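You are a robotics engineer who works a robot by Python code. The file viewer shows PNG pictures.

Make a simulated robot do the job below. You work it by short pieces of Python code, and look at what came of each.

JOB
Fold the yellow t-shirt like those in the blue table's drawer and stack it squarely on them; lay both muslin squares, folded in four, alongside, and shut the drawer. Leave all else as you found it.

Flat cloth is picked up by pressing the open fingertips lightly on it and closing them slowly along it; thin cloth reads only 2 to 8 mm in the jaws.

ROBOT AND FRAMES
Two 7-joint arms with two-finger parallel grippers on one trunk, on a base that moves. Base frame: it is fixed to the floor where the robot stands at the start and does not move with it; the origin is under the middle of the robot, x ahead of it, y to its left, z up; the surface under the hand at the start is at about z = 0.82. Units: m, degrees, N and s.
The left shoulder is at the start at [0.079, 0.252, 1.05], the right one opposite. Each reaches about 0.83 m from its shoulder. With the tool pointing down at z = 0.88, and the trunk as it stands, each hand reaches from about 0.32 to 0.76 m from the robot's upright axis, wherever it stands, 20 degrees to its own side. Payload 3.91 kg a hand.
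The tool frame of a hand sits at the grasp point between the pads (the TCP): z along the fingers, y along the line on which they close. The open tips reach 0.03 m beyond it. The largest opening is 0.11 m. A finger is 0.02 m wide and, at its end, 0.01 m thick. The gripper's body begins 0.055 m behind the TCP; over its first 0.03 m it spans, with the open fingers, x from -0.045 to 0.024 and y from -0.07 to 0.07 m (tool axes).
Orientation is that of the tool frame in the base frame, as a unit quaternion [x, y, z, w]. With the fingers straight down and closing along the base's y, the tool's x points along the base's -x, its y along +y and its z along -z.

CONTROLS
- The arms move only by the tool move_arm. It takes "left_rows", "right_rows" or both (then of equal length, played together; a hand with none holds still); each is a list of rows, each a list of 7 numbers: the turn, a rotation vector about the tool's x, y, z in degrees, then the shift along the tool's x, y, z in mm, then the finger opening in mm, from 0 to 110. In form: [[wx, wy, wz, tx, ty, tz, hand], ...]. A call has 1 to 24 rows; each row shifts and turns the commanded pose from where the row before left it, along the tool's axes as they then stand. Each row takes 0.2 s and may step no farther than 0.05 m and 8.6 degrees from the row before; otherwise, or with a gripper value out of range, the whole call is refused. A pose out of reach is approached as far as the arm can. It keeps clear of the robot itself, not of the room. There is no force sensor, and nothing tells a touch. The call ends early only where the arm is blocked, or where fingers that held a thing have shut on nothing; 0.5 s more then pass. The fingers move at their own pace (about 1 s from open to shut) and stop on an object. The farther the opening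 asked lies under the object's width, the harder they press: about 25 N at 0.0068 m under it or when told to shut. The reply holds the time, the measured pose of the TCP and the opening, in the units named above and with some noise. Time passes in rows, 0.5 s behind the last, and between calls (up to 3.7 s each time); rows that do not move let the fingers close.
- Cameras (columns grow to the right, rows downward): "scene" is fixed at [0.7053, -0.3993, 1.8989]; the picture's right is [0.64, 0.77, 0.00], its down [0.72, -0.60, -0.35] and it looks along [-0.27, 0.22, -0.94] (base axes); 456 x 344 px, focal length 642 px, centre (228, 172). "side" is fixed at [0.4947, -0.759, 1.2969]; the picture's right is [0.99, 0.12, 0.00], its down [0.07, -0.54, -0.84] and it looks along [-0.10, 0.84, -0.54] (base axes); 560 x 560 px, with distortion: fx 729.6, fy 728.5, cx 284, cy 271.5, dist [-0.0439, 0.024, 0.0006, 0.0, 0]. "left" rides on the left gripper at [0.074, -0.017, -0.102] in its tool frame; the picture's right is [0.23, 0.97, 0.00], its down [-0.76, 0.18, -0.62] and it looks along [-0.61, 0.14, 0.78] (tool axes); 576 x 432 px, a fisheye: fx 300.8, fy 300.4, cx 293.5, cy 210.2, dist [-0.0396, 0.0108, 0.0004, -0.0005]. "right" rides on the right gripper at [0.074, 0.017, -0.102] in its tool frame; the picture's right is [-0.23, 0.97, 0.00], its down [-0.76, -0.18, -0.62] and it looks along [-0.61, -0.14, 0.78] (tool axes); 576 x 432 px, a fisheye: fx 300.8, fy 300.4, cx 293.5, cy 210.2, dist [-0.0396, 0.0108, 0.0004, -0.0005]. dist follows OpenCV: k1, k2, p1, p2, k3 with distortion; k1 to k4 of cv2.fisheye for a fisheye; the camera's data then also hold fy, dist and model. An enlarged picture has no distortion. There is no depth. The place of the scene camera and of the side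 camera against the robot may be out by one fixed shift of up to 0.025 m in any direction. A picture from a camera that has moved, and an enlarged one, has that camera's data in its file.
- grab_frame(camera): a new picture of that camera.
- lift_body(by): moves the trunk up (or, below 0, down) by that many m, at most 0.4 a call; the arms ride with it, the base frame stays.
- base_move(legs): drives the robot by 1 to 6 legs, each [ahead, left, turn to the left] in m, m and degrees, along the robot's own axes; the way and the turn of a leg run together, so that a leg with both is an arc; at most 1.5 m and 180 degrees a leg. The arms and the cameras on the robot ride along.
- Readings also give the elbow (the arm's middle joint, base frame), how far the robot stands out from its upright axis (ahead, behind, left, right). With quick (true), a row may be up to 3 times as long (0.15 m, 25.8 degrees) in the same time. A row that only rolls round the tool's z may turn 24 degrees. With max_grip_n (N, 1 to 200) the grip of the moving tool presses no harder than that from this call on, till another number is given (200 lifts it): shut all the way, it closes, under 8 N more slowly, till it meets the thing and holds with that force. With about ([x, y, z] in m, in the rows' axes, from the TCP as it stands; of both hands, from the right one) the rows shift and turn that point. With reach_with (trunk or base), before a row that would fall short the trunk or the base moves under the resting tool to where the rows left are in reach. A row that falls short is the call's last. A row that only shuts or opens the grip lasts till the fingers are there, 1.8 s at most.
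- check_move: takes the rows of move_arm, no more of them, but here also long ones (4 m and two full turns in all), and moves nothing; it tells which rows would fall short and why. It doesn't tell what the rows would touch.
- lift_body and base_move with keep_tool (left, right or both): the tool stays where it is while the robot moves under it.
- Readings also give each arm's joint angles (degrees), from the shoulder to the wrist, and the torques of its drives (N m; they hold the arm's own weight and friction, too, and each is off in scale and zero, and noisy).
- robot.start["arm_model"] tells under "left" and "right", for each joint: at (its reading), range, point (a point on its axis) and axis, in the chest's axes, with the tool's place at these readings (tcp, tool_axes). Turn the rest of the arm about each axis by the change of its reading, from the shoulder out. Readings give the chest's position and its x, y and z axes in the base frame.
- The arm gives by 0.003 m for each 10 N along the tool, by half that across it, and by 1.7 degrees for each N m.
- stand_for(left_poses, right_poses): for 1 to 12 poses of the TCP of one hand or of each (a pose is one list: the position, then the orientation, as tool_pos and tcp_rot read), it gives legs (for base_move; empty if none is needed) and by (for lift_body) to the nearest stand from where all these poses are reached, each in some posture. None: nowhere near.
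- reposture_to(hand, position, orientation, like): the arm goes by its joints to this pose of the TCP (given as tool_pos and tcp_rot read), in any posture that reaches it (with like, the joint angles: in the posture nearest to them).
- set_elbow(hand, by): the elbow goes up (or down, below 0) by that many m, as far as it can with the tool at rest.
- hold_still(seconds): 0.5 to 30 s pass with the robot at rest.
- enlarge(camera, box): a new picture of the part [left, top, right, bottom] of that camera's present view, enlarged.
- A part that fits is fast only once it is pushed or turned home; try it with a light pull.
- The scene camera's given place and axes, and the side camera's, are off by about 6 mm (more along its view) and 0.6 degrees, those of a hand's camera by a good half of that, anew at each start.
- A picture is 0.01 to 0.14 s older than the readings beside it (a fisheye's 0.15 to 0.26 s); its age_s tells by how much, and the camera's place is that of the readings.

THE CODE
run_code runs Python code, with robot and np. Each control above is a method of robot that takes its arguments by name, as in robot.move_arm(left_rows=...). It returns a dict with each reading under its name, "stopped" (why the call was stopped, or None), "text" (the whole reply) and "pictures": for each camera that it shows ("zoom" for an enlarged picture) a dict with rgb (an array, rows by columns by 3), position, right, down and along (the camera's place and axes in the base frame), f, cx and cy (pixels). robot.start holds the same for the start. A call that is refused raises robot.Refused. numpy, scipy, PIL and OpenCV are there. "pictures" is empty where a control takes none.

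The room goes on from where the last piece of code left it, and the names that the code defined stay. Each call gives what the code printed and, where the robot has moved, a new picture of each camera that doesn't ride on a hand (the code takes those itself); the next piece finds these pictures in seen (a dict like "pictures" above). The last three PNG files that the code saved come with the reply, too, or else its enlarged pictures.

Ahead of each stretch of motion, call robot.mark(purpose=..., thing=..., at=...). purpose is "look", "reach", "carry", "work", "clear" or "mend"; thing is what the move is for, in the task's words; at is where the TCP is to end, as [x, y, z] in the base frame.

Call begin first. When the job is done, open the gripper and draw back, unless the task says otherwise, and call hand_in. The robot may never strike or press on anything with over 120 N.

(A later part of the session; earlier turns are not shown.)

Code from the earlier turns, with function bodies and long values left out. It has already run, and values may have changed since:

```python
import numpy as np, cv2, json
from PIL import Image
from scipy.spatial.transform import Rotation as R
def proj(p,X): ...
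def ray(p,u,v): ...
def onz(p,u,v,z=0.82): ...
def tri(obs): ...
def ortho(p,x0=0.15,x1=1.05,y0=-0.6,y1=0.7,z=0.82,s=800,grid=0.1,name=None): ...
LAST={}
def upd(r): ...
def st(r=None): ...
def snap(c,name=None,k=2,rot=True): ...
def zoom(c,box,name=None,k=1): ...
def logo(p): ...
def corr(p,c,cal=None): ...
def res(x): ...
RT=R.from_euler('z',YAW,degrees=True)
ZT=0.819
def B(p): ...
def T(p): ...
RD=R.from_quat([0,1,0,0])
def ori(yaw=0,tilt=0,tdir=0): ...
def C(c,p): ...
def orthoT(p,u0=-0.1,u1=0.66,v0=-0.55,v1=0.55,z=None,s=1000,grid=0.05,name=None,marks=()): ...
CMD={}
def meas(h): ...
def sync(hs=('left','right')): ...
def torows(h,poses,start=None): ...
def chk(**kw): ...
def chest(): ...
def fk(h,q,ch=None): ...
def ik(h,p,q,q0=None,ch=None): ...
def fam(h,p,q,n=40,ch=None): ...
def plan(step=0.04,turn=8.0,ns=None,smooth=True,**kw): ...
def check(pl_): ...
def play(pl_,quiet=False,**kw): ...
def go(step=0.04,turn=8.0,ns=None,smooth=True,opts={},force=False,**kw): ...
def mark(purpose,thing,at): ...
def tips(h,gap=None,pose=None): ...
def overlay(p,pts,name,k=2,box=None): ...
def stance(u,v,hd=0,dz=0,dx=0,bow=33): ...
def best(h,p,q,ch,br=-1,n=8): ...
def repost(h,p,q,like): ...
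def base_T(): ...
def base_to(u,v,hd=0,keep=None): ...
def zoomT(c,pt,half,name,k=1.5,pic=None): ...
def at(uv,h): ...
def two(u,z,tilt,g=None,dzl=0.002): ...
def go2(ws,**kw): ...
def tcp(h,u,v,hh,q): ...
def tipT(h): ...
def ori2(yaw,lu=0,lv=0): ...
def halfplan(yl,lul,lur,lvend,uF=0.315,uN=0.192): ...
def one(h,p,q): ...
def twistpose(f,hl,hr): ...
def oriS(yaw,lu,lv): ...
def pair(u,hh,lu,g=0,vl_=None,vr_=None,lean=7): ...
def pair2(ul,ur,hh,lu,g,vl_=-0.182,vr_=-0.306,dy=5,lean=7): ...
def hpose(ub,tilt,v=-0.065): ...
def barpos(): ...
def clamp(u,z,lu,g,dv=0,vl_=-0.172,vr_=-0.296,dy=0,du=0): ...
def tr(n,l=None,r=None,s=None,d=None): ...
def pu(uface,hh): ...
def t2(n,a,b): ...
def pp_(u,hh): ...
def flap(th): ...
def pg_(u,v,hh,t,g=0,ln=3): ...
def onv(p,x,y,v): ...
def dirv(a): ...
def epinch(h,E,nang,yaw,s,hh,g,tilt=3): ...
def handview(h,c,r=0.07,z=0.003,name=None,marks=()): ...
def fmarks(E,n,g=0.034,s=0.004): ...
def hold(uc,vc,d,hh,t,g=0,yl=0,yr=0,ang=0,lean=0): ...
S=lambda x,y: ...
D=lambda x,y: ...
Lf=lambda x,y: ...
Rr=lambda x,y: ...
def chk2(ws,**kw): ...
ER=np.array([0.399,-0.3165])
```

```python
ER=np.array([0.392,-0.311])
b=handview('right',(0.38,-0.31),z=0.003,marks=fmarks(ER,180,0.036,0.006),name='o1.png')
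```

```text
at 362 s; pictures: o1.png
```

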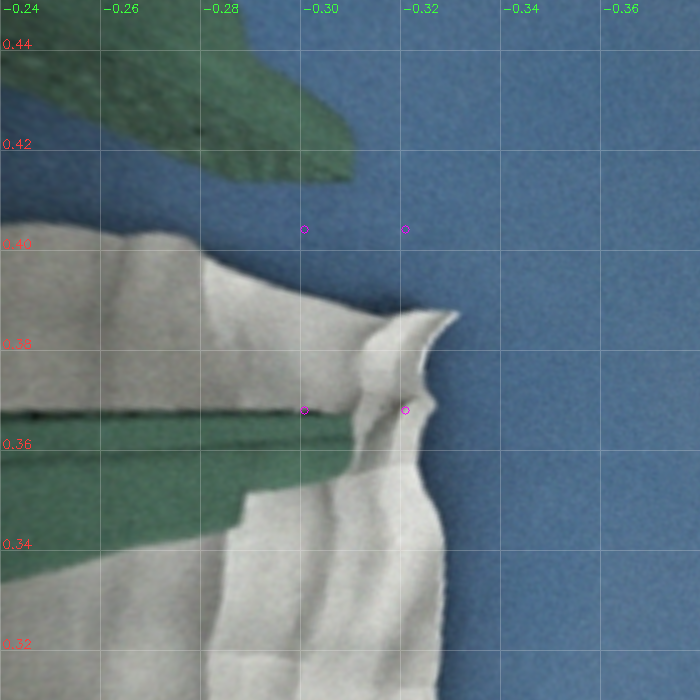

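```python
ER=np.array([0.391,-0.309])
go(step=0.014,right=[epinch('right',ER,180,90,0.003,-0.0003,42,0.3)])
z2=zoom('right',[200,70,400,240],'z2.png',1.2)
go(step=0.006,ns=[9,1],smooth=False,right=[epinch('right',ER,180,90,0.023,0.0,0,0.3),(None,None,0)])
z2=zoom('right',[230,100,370,210],'z1.png',1.4); Z3=zoom('side',[430,410,530,500],'z3.png',1.4)
```

```text
right at [ 0.3889 -0.3095  0.8536] err mm [ 0.7 -0.5  2.2] deg 0.2 gap 0.0414 q [108.0, 22.0, -97.0, 60.0, 89.0, -78.0, -51.0] elb [ 0.14 -0.48  1.11]
right at [ 0.3703 -0.3091  0.8538] err mm [ 2.1 -0.1  2.1] deg 0.3 gap 0.0018 q [108.0, 25.0, -98.0, 67.0, 88.0, -78.0, -47.0] elb [ 0.13 -0.49  1.11]
at 365 s; pictures: scene, side, z2.png, z1.png, z3.png
```

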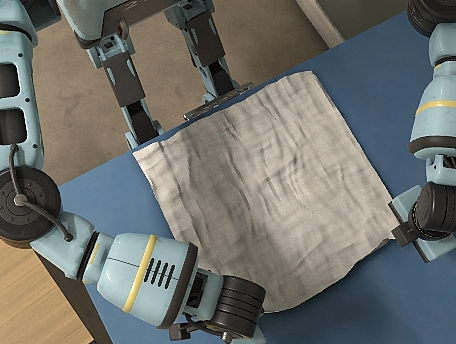

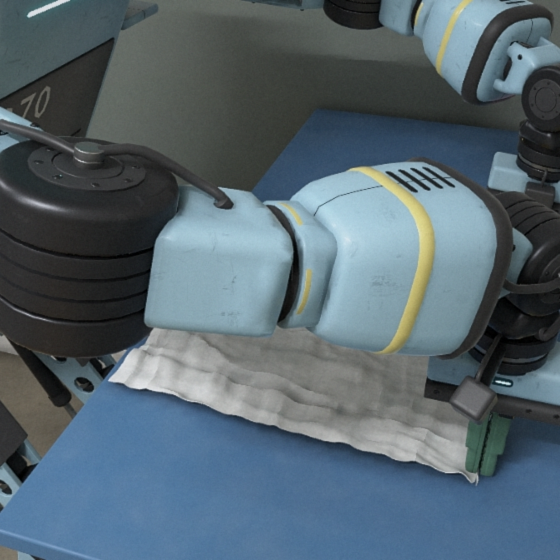

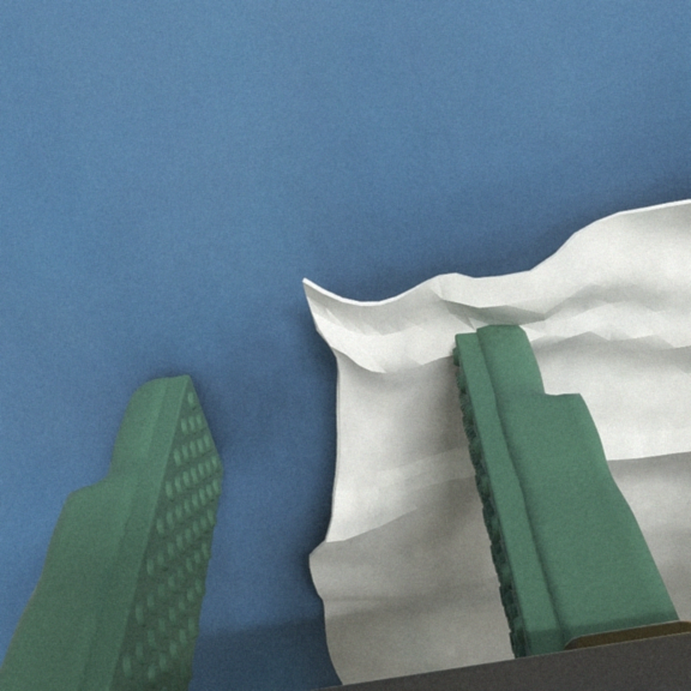

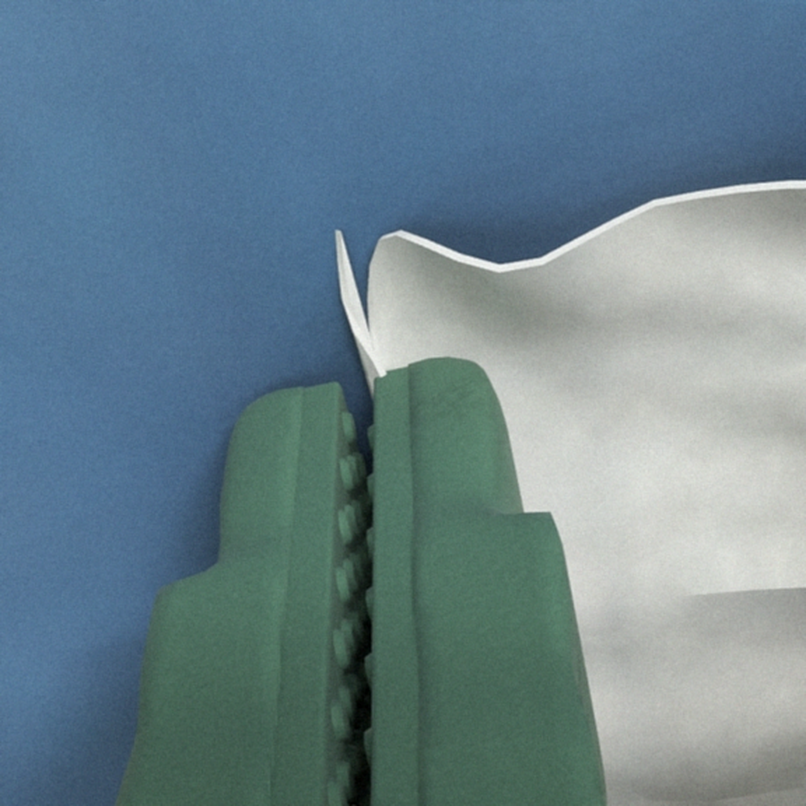

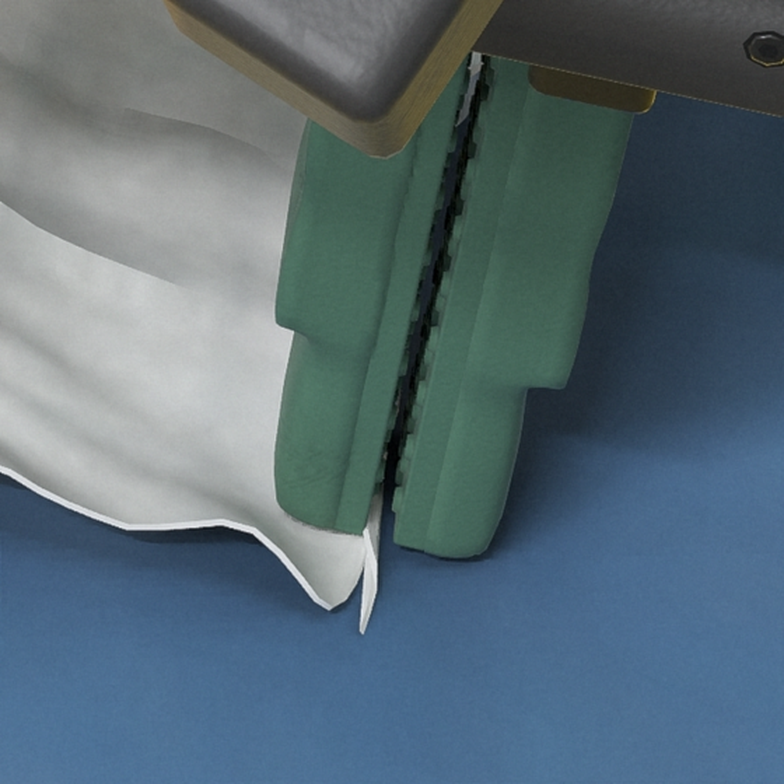

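```python
def two2(pl,pr,hh,t,g=0,lean=0):
    a=oriS(-90,t,-lean); b=oriS(90,t,lean)
    return dict(left=(tcp('left',pl[0],pl[1],hh,a),a,g),right=(tcp('right',pr[0],pr[1],hh,b),b,g))
mark('work','white muslin square: fold in half',two2((0.024,0.038),(0.031,-0.296),0.015,35)['left'][0])
go2([two2((0.381,0.023),(0.365,-0.308),0.04,0),two2((0.345,0.025),(0.333,-0.306),0.095,8),two2((0.295,0.029),(0.290,-0.303),0.12,16)],step=[0.02,0.028,0.028])
print(LAST['left_finger_gap'],LAST['right_finger_gap'])
if min(LAST['left_finger_gap'],LAST['right_finger_gap'])>0.0008:
    b=base_T(); base_to(b[0]-0.17,b[1],b[2]); CMD['left'][2]=0; CMD['right'][2]=0
    go2([two2((0.075,0.036),(0.080,-0.297),0.075,26),two2((0.048,0.038),(0.054,-0.296),0.04,32)],step=0.022)
PL7=snap('left','l.png'); PR7=snap('right','r.png')
orthoT(C('scene',snap('scene')),-0.05,0.30,-0.40,0.12,s=1800,z=ZT+0.004,grid=0.05,name='o1.png');
```

```text
left at [0.287  0.0285 0.9736] err mm [ 0.3 -0.5 -0. ] deg 0.3 gap 0.0022 q [128.0, 36.0, -106.0, 107.0, 82.0, -74.0, -18.0] elb [0.1  0.3  1.21]
right at [ 0.2826 -0.3027  0.9708] err mm [0.8 0.3 0.3] deg 0.3 gap 0.0018 q [120.0, 41.0, -96.0, 110.0, 77.0, -81.0, -20.0] elb [ 0.09 -0.58  1.17]
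0.0022 0.0018
base [-0.411 -0.128  0.5  ] None t 369.3 [array([0.117, 0.029, 0.973]), array([ 0.112, -0.303,  0.97 ])]
left at [0.0309 0.0379 0.8908] err mm [-1.2 -0.1  0.6] deg 0.2 gap 0.0022 q [118.0, 42.0, -115.0, 133.0, 42.0, -75.0, 11.0] elb [-0.09  0.33  1.16]
right at [ 0.0374 -0.2963  0.8874] err mm [-0.7 -0.3  0.3] deg 0.2 gap 0.0014 q [108.0, 45.0, -105.0, 132.0, 41.0, -80.0, 5.0] elb [-0.1  -0.6   1.12]
at 371 s; pictures: scene, side, l.png, r.png, o1.png
```

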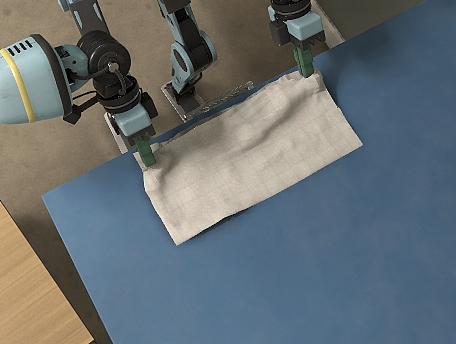

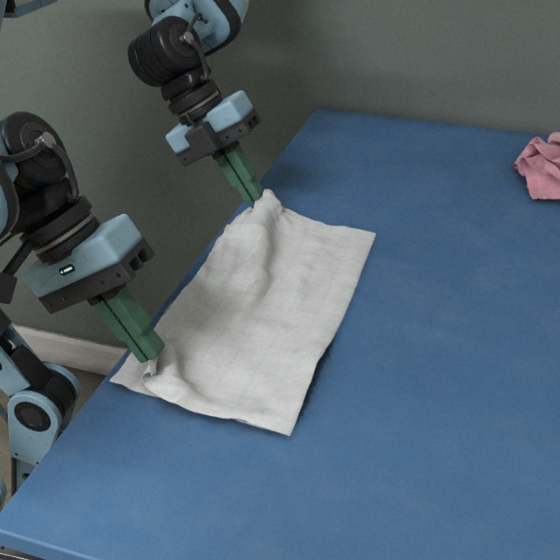

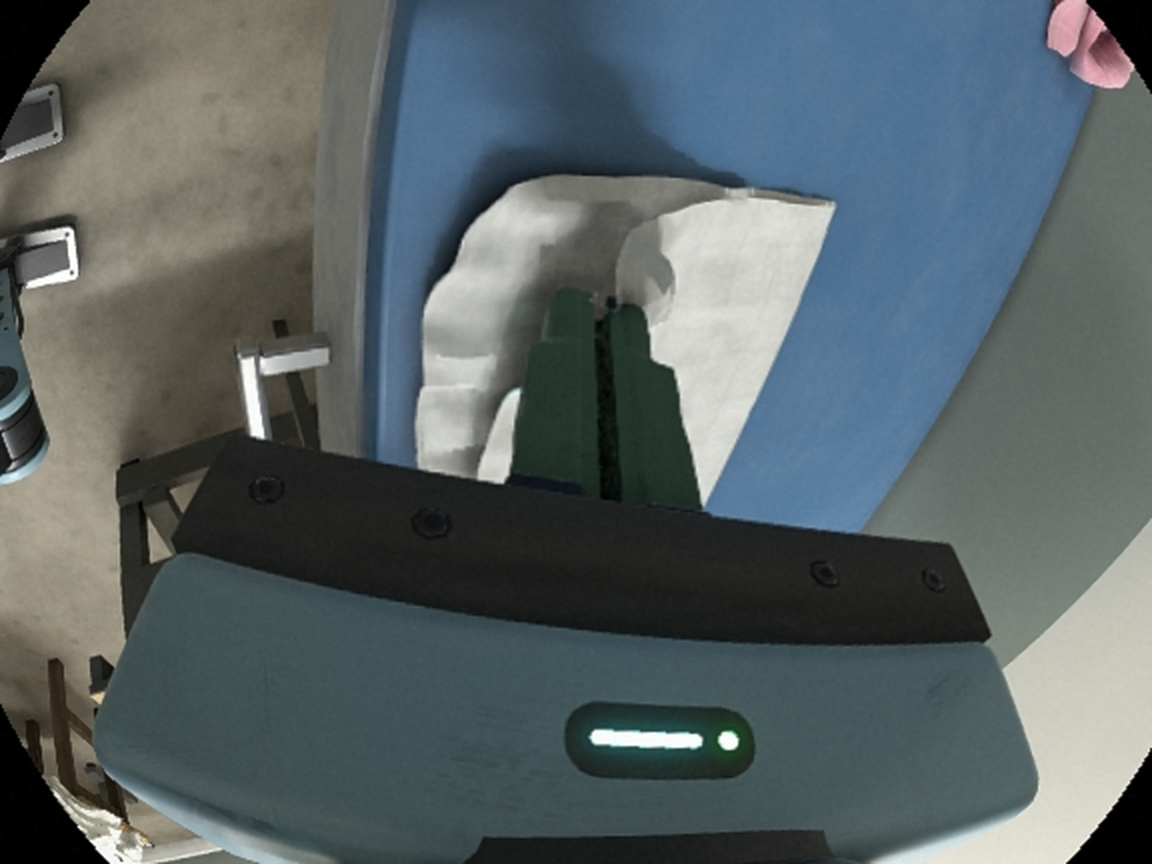

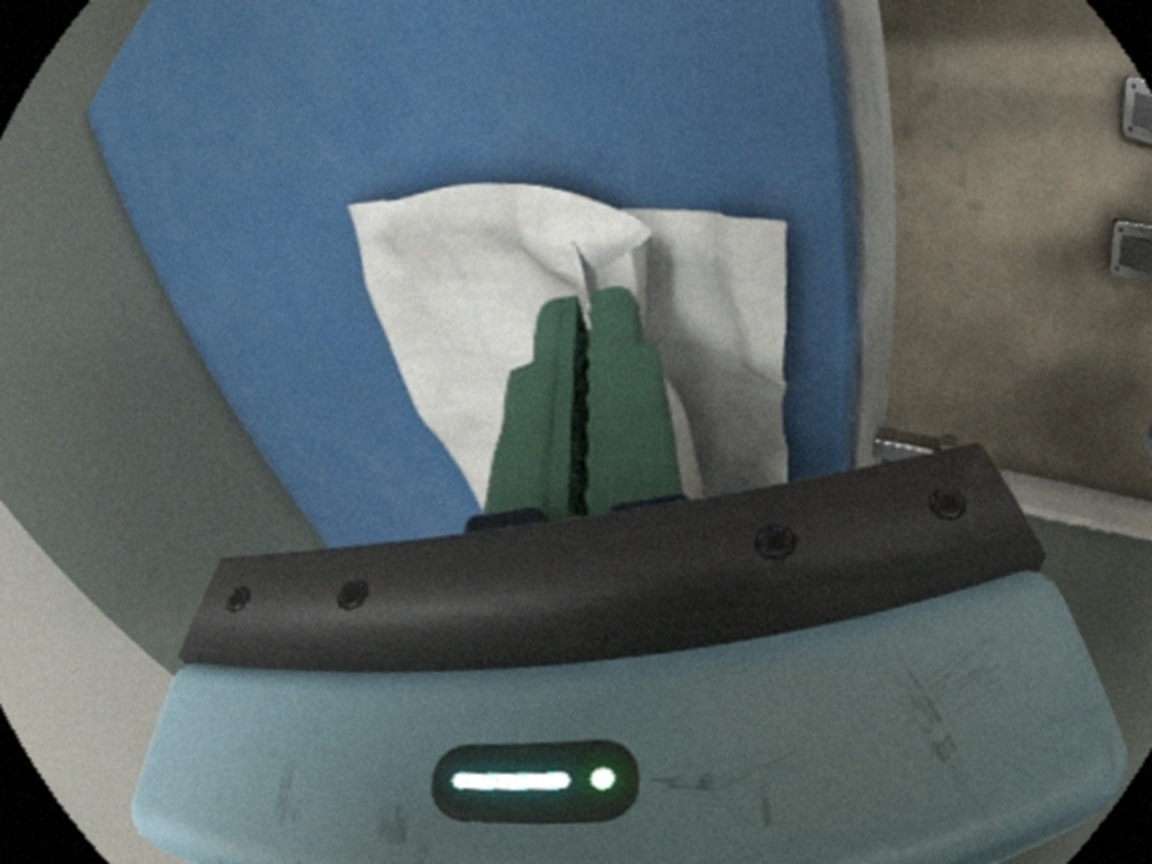

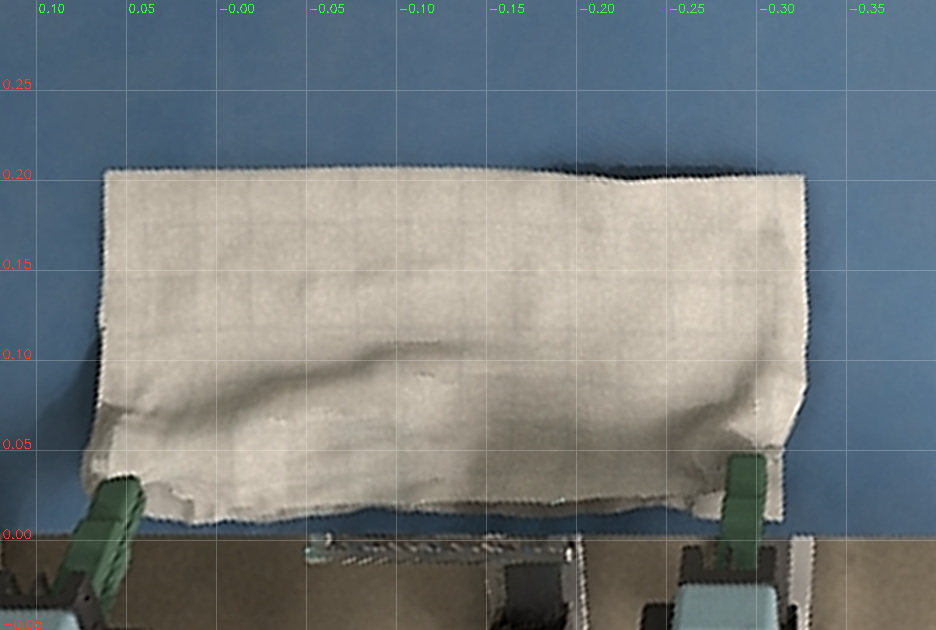

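```python
go2([two2((0.026,0.040),(0.031,-0.298),0.015,37)],step=0.012)
mark('clear','white muslin square',two2((0.0,0.04),(0.0,-0.30),0.09,18)['left'][0])
go2([two2((0.025,0.040),(0.030,-0.298),0.018,37,17),two2((0.004,0.040),(0.008,-0.298),0.024,33,17),two2((-0.005,0.04),(-0.003,-0.298),0.06,22,17)],step=[0.01,0.011,0.02],ns=[2,2,2])
PL7=snap('left','l.png'); PR7=snap('right','r.png')
orthoT(C('scene',snap('scene')),-0.05,0.30,-0.40,0.12,s=1800,z=ZT+0.004,grid=0.05,name='o1.png');
```

```text
left at [0.007  0.0395 0.8644] err mm [-0.9 -0.5  0.6] deg 0.2 gap 0.0022 q [113.0, 42.0, -119.0, 136.0, 28.0, -80.0, 18.0] elb [-0.09  0.33  1.13]
right at [ 0.0122 -0.2982  0.8617] err mm [-0.8 -0.2  1. ] deg 0.3 gap 0.0014 q [104.0, 45.0, -110.0, 136.0, 27.0, -83.0, 12.0] elb [-0.1  -0.6   1.09]
left at [-0.017   0.0397  0.9124] err mm [-0.8 -0.3 -0.2] deg 0.2 gap 0.0173 q [122.0, 44.0, -112.0, 138.0, 58.0, -78.0, 9.0] elb [-0.1   0.34  1.17]
right at [-0.0147 -0.298   0.9099] err mm [-0.4 -0.   0.4] deg 0.3 gap 0.0166 q [112.0, 47.0, -102.0, 138.0, 55.0, -84.0, 6.0] elb [-0.1  -0.6   1.13]
at 374 s; pictures: scene, side, l.png, r.png, o1.png
```

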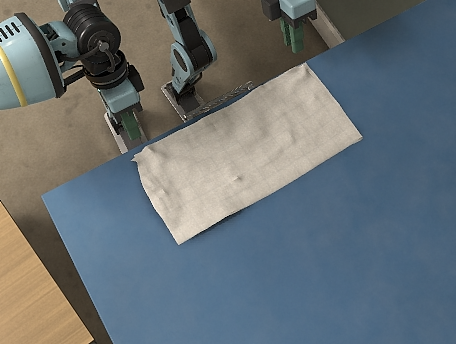

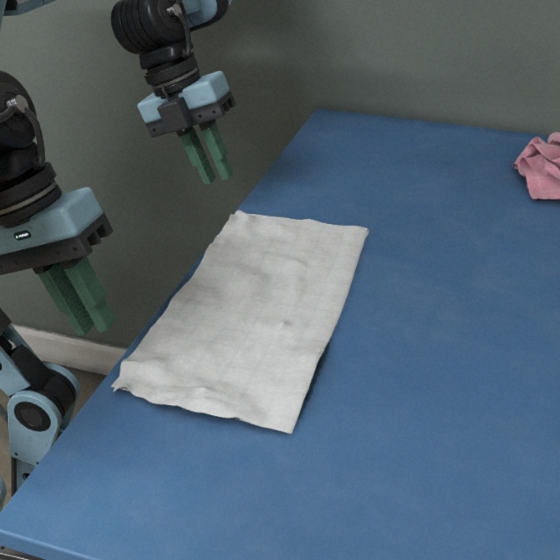

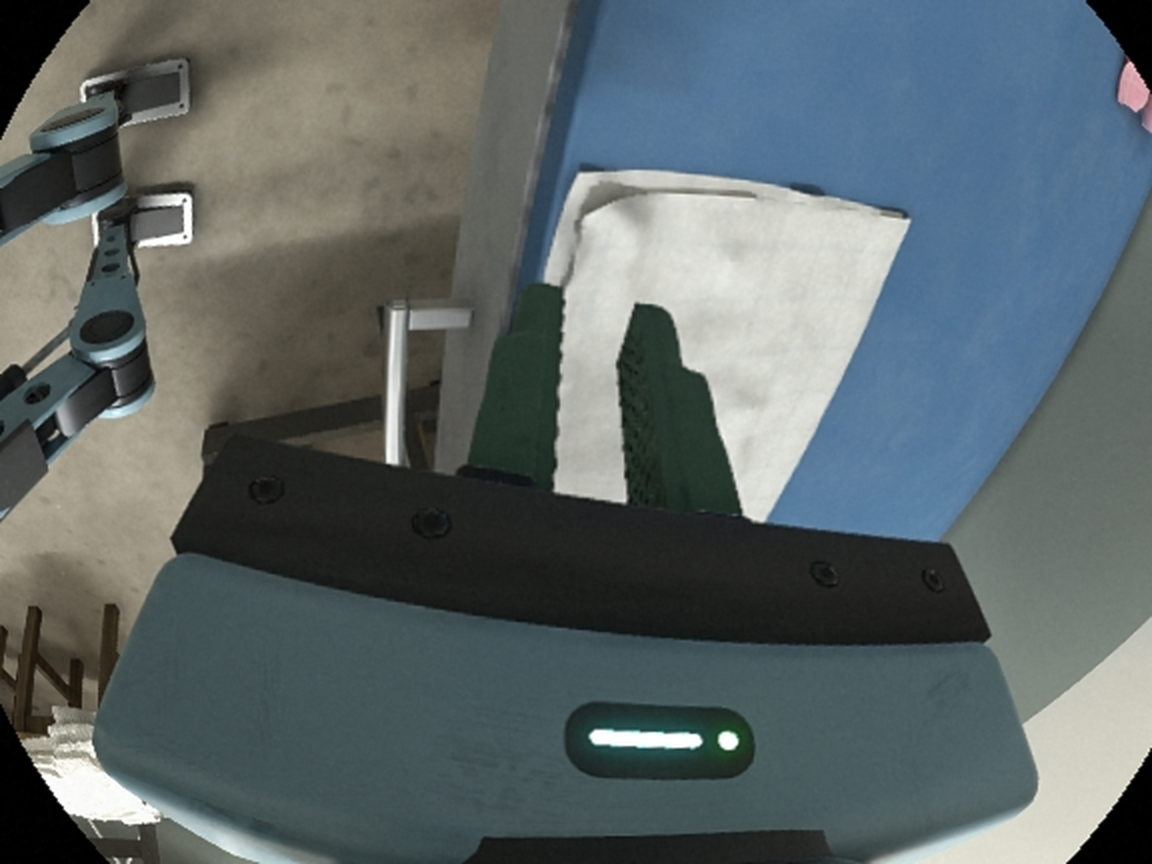

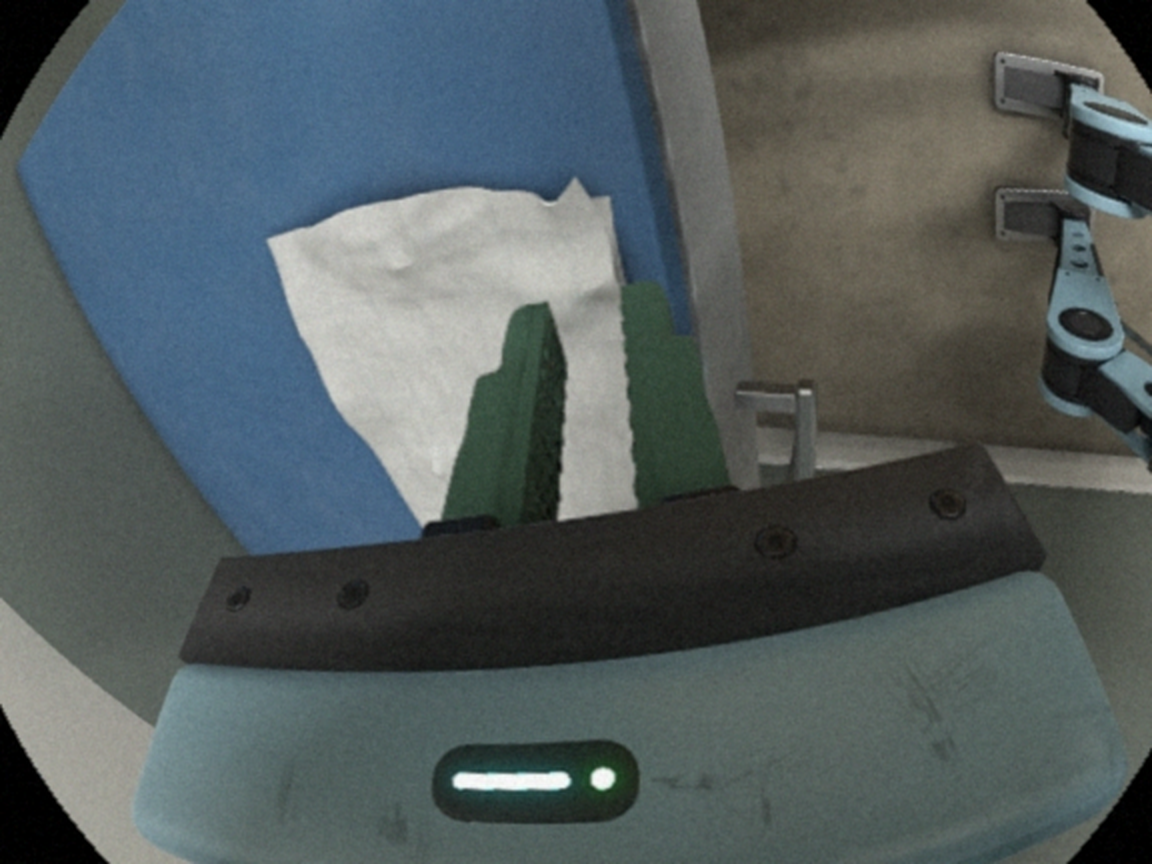

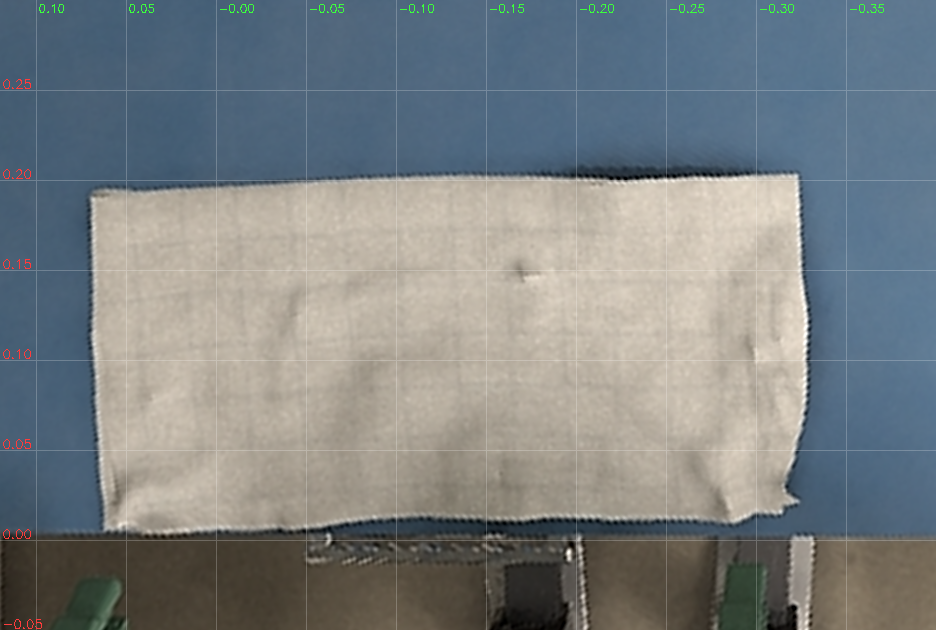

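```python
def oriV(yaw,tv,tu=0):
    """closing along v (yaw 0 or +-180); tips leaned toward +v by tv, toward +u by tu"""
    return RT*R.from_euler('x',tv,degrees=True)*R.from_euler('y',-tu,degrees=True)*R.from_euler('z',yaw,degrees=True)*RD
def tst(h,u,v,hh,q,b,seed):
    ch=stance(*b,dz=0.10,dx=-0.02,bow=25.5); x,e=ik(h,B(tcp(h,u,v,hh,q)),q,seed,ch); pts=fk(h,x,ch)[2]
    return round(e,1),x.round(0).astype(int).tolist(),T(pts[3]).round(2).tolist()
for far in('left','right'):
    near='right' if far=='left' else 'left'; yf=-180 if far=='left' else 180
    print('far',far)
    for nm,v,tv,b in(('start',0.042,0,(-0.37,-0.06,0)),('end',-0.30,28,(-0.37,-0.29,0)),('end',-0.30,28,(-0.37,-0.25,-15))):
        print(nm,b,'far',tst(far,0.18,v,0.01,oriV(yf,tv),b,[110,15,-100,85,85,-78,-120]),'near',tst(near,0.027,v,0.01,oriV(0,tv),b,[110,20,-100,115,80,-78,80]))
```

```text
far left
start (-0.37, -0.06, 0) far (np.float64(0.0), [110, 22, -99, 82, 87, -78, -120], [0.01, 0.29, 1.12]) near (np.float64(0.0), [107, -3, -99, 89, 82, -82, 93], [0.01, -0.26, 1.1])
end (-0.37, -0.29, 0) far (np.float64(0.0), [108, -19, -108, 38, 83, -99, -123], [-0.01, -0.17, 1.1]) near (np.float64(0.0), [99, 34, -95, 117, 75, -56, 83], [-0.03, -0.7, 1.07])
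end (-0.37, -0.25, -15) far (np.float64(0.0), [111, 1, -107, 59, 87, -100, -107], [0.06, -0.13, 1.12]) near (np.float64(0.0), [99, 22, -93, 105, 84, -59, 66], [-0.11, -0.68, 1.06])
far right
start (-0.37, -0.06, 0) far (np.float64(0.0), [107, -14, -97, 45, 88, -81, -121], [-0.0, -0.2, 1.1]) near (np.float64(0.0), [110, 32, -102, 118, 79, -79, 88], [-0.02, 0.34, 1.12])
end (-0.37, -0.29, 0) far (np.float64(0.0), [100, 23, -88, 81, 93, -60, -127], [-0.01, -0.65, 1.07]) near (np.float64(0.0), [111, -7, -107, 85, 88, -102, 93], [0.01, -0.11, 1.12])
end (-0.37, -0.25, -15) far (np.float64(0.0), [100, 4, -86, 61, 97, -67, -144], [-0.07, -0.58, 1.06]) near (np.float64(0.0), [112, 4, -107, 92, 92, -100, 104], [0.07, -0.11, 1.12])
at 374 s; pictures: none, as the robot has not moved
```

```python
def vp(h,u,v,hh,tv=0,g=0,yaw=None,tu=0):
    q=oriV((0 if h=='left' else 180) if yaw is None else yaw,tv,tu); return (tcp(h,u,v,hh,q),q,g)
mark('reach','white muslin square: left end',vp('left',0.028,0.043,0)[0])
base_to(-0.36,-0.04,0); CMD['left'][2]=17; CMD['right'][2]=17
Lw=[vp('left',0.03,0.09,0.06,0,26,-45,10),vp('left',0.028,0.043,0.028,0,27)]
Rw=[vp('right',0.14,-0.08,0.07,0,26,135,10),vp('right',0.176,0.049,0.028,0,27)]
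ok=go(step=0.04,left=Lw,right=Rw)
if ok:
    EL=np.array([0.028,0.056]); ER=np.array([0.176,0.062])
    a=handview('left',(0.04,0.04),z=0.002,marks=fmarks(EL,-90,0.027,0.0135)); b=handview('right',(0.165,0.045),z=0.002,marks=fmarks(ER,-90,0.027,0.0135))
    Image.fromarray(np.hstack([a,b])).save('o1.png')
```

```text
base [-0.363 -0.043 -0.4  ] None t 375.8 [array([0.036, 0.123, 0.913]), array([ 0.035, -0.215,  0.909])]
left at [0.028  0.0438 0.8828] err mm [-0.   0.8  0. ] deg 0.3 gap 0.0259 q [109.0, 30.0, -98.0, 119.0, 80.0, -83.0, 91.0] elb [0.   0.35 1.12]
right at [0.176  0.05   0.8793] err mm [ 0.   1.  -0.4] deg 0.2 gap 0.0256 q [109.0, -10.0, -98.0, 55.0, 89.0, -81.0, -116.0] elb [ 0.02 -0.21  1.12]
at 379 s; pictures: scene, side, o1.png
```

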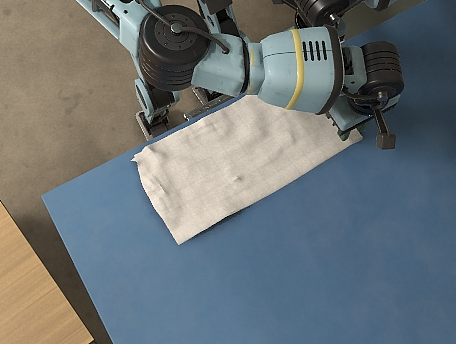

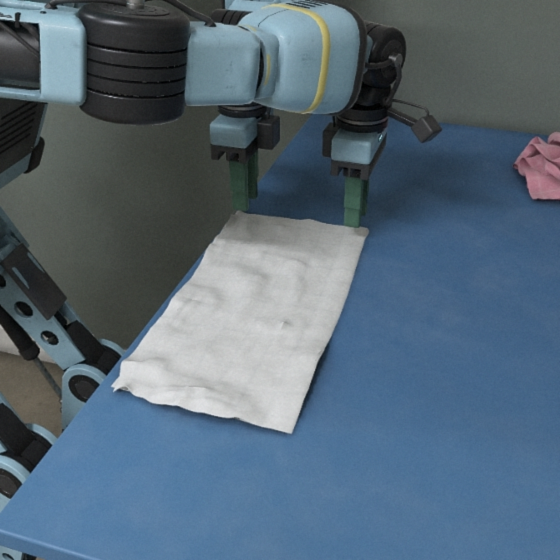

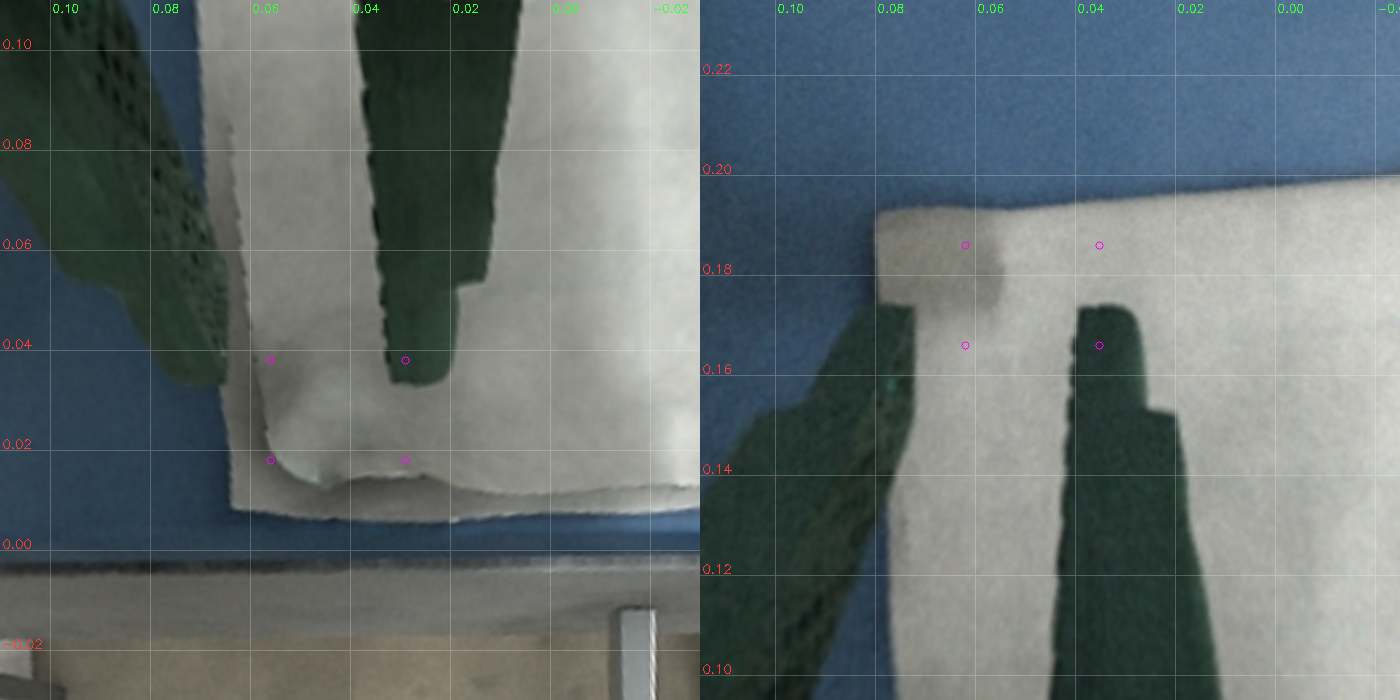

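```python
ZS=zoom('scene',[305,95,395,165]); ZD=zoom('side',[320,185,400,255])
def ov2(p,pts,name,k=1.8):
    im=cv2.resize(p['rgb'],None,fx=k,fy=k,interpolation=cv2.INTER_CUBIC)
    for X in pts:
        x,y=proj(p,X); cv2.circle(im,(int(x*k),int(y*k)),3,(255,0,0),-1)
    Image.fromarray(im).save(name)
pts=tips('right')+[B([0.194,0.069,ZT]),B([0.193,0.080,ZT])]
ov2(C('scene',ZS),pts,'z1.png'); ov2(C('side',ZD),pts,'z2.png',1.5)
```

```text
at 379 s; pictures: z1.png, z2.png
```

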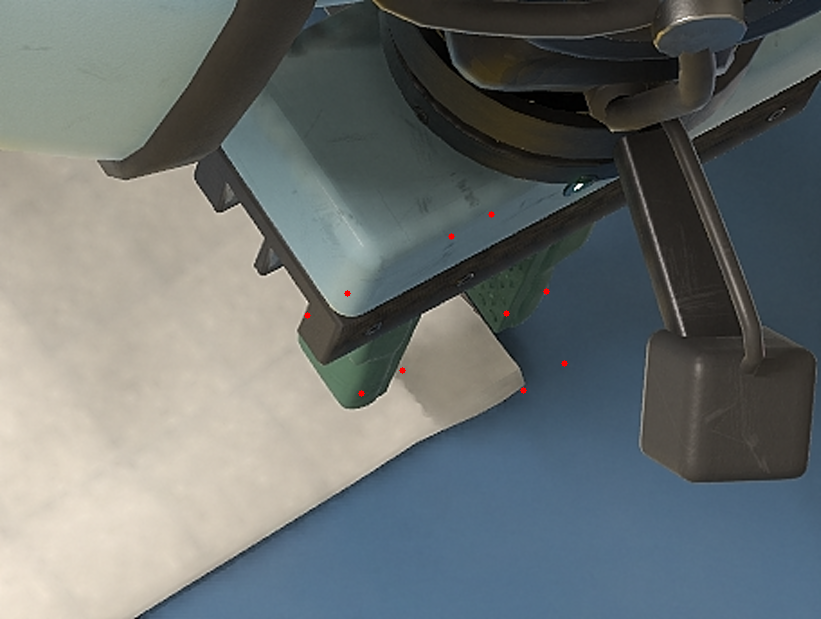

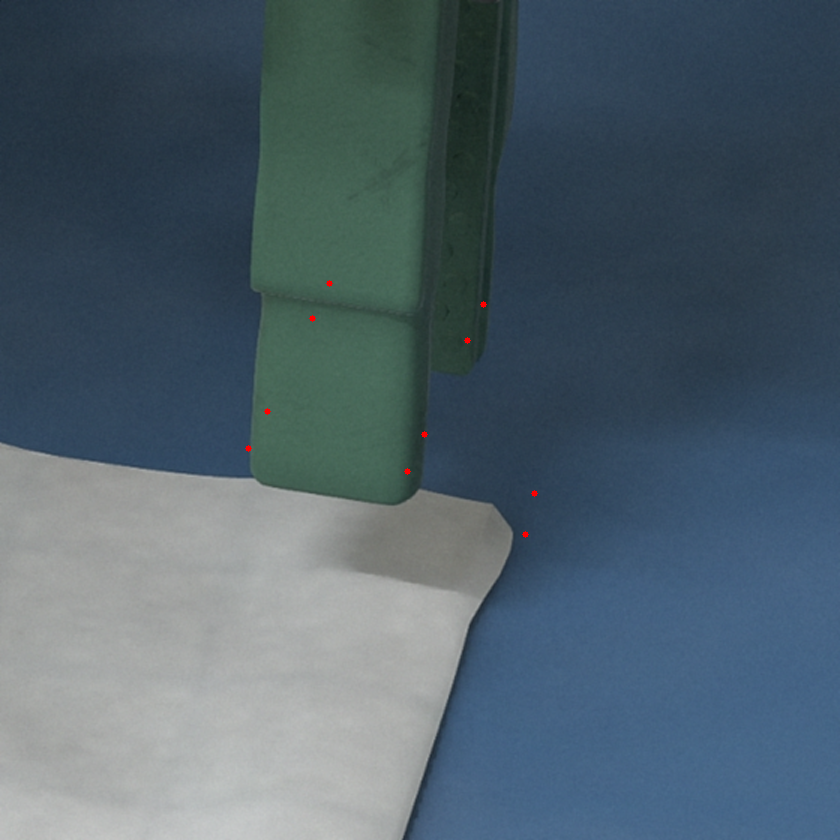

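```python
go(step=0.014,left=[vp('left',0.029,0.0425,-0.001,0,27)],right=[vp('right',0.175,0.0555,0.0003,0,27)])
mark('work','white muslin square: pinch the left end',vp('left',0.029,0.031,0)[0])
go(step=0.006,ns=[6,1],smooth=False,left=[vp('left',0.029,0.031,-0.001),(None,None,0)],right=[vp('right',0.175,0.044,0.0003),(None,None,0)])
z1=zoom('left',[220,90,380,220]); z2=zoom('right',[220,90,380,220]); Image.fromarray(np.hstack([z1['rgb'],z2['rgb']])).resize((1500,750),Image.LANCZOS).save('z1.png')
```

```text
left at [0.0294 0.0435 0.8548] err mm [0.4 1.  1. ] deg 0.2 gap 0.0259 q [106.0, 29.0, -100.0, 117.0, 76.0, -81.0, 90.0] elb [-0.    0.35  1.1 ]
right at [0.1753 0.0565 0.8541] err mm [0.3 1.  2.1] deg 0.3 gap 0.0256 q [106.0, -11.0, -98.0, 51.0, 87.0, -79.0, -117.0] elb [ 0.01 -0.2   1.1 ]
left at [0.0298 0.0319 0.8548] err mm [0.8 0.9 1. ] deg 0.2 gap 0.0018 q [105.0, 27.0, -100.0, 116.0, 76.0, -81.0, 91.0] elb [0.   0.33 1.1 ]
right at [0.1748 0.0464 0.8543] err mm [-0.2  2.4  2.3] deg 0.3 gap 0.0004 q [106.0, -9.0, -98.0, 54.0, 87.0, -79.0, -116.0] elb [ 0.02 -0.21  1.1 ]
at 382 s; pictures: scene, side, z1.png
```

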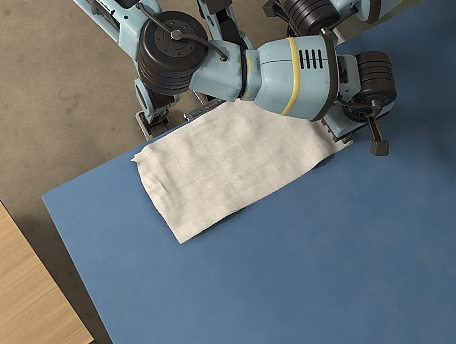

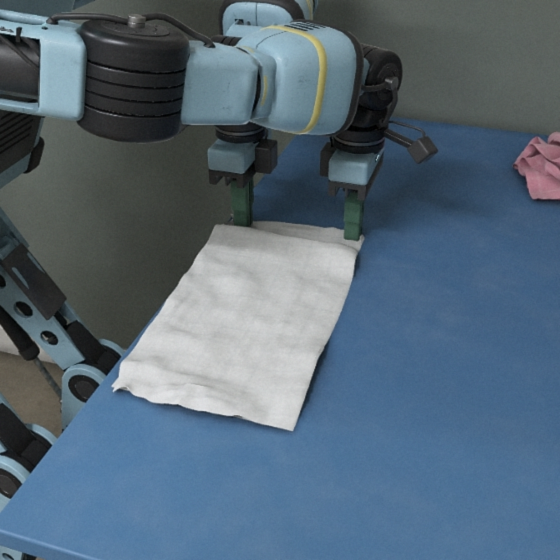

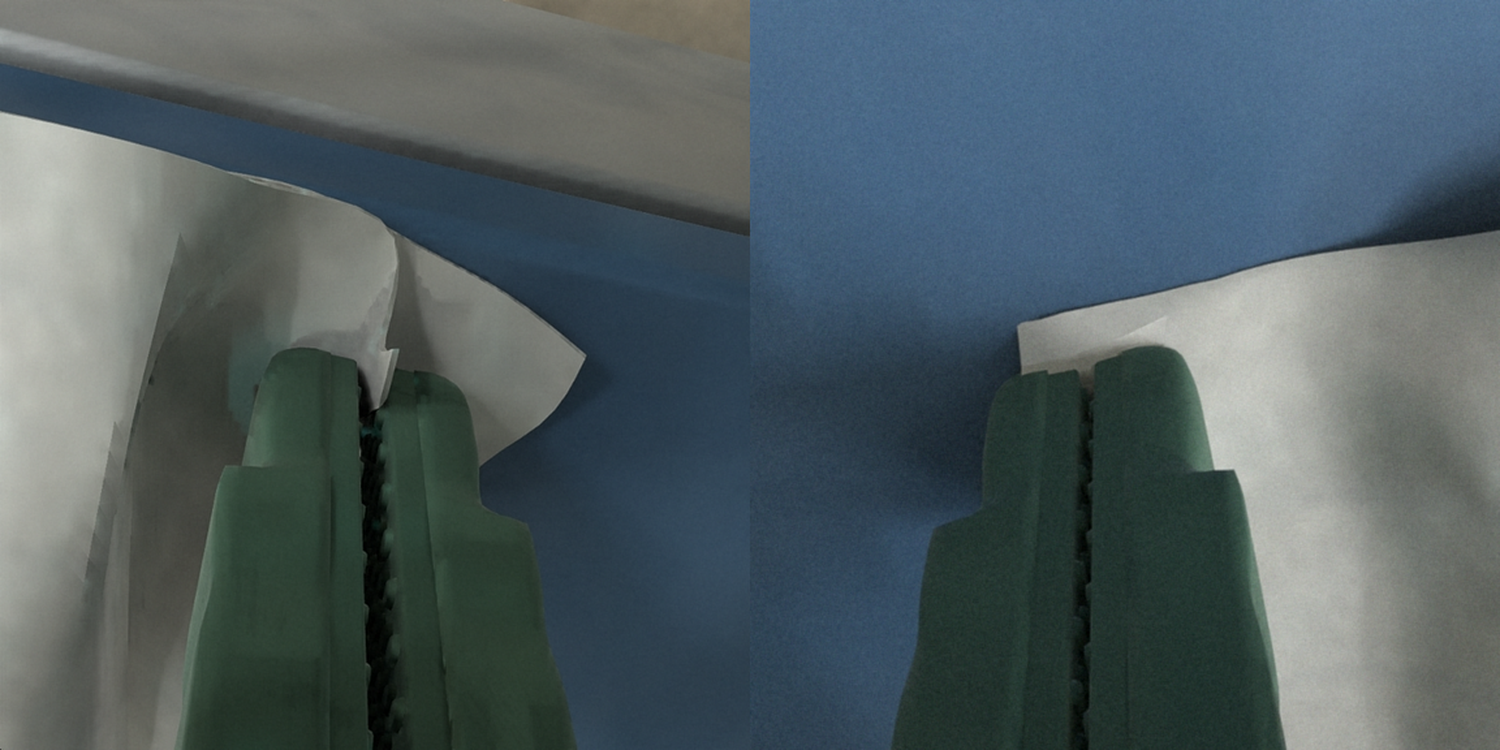

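```python
mark('mend','white muslin square: left end',vp('left',0.031,0.038,0.012)[0])
go(step=[0.008,0.008,0.012],ns=[3,2,2],smooth=False,left=[vp('left',0.029,0.047,-0.001),vp('left',0.029,0.047,0.006,0,16),vp('left',0.031,0.040,0.02,0,40)],right=[vp('right',0.175,0.068,0.0003),vp('right',0.175,0.068,0.008,0,16),vp('right',0.175,0.052,0.02,0,40)])
EL=np.array([0.031,0.058]); ER=np.array([0.175,0.070])
a=handview('left',(0.04,0.04),z=0.002,marks=fmarks(EL,-90,0.04,0.02)); b=handview('right',(0.165,0.045),z=0.002,marks=fmarks(ER,-90,0.04,0.02))
Image.fromarray(np.hstack([a,b])).save('o1.png')
z1=zoom('left',[200,70,400,240]); z2=zoom('right',[200,70,400,240]); Image.fromarray(np.hstack([z1['rgb'],z2['rgb']])).resize((1500,750),Image.LANCZOS).save('z1.png')
```

```text
left at [0.0312 0.041  0.8744] err mm [ 0.2  1.  -0.4] deg 0.2 gap 0.0403 q [108.0, 29.0, -99.0, 118.0, 78.0, -82.0, 90.0] elb [0.   0.34 1.11]
right at [0.1756 0.0533 0.872 ] err mm [0.6 1.3 0.3] deg 0.3 gap 0.04 q [109.0, -10.0, -99.0, 54.0, 90.0, -80.0, -116.0] elb [ 0.02 -0.21  1.11]
at 384 s; pictures: scene, side, o1.png, z1.png
```

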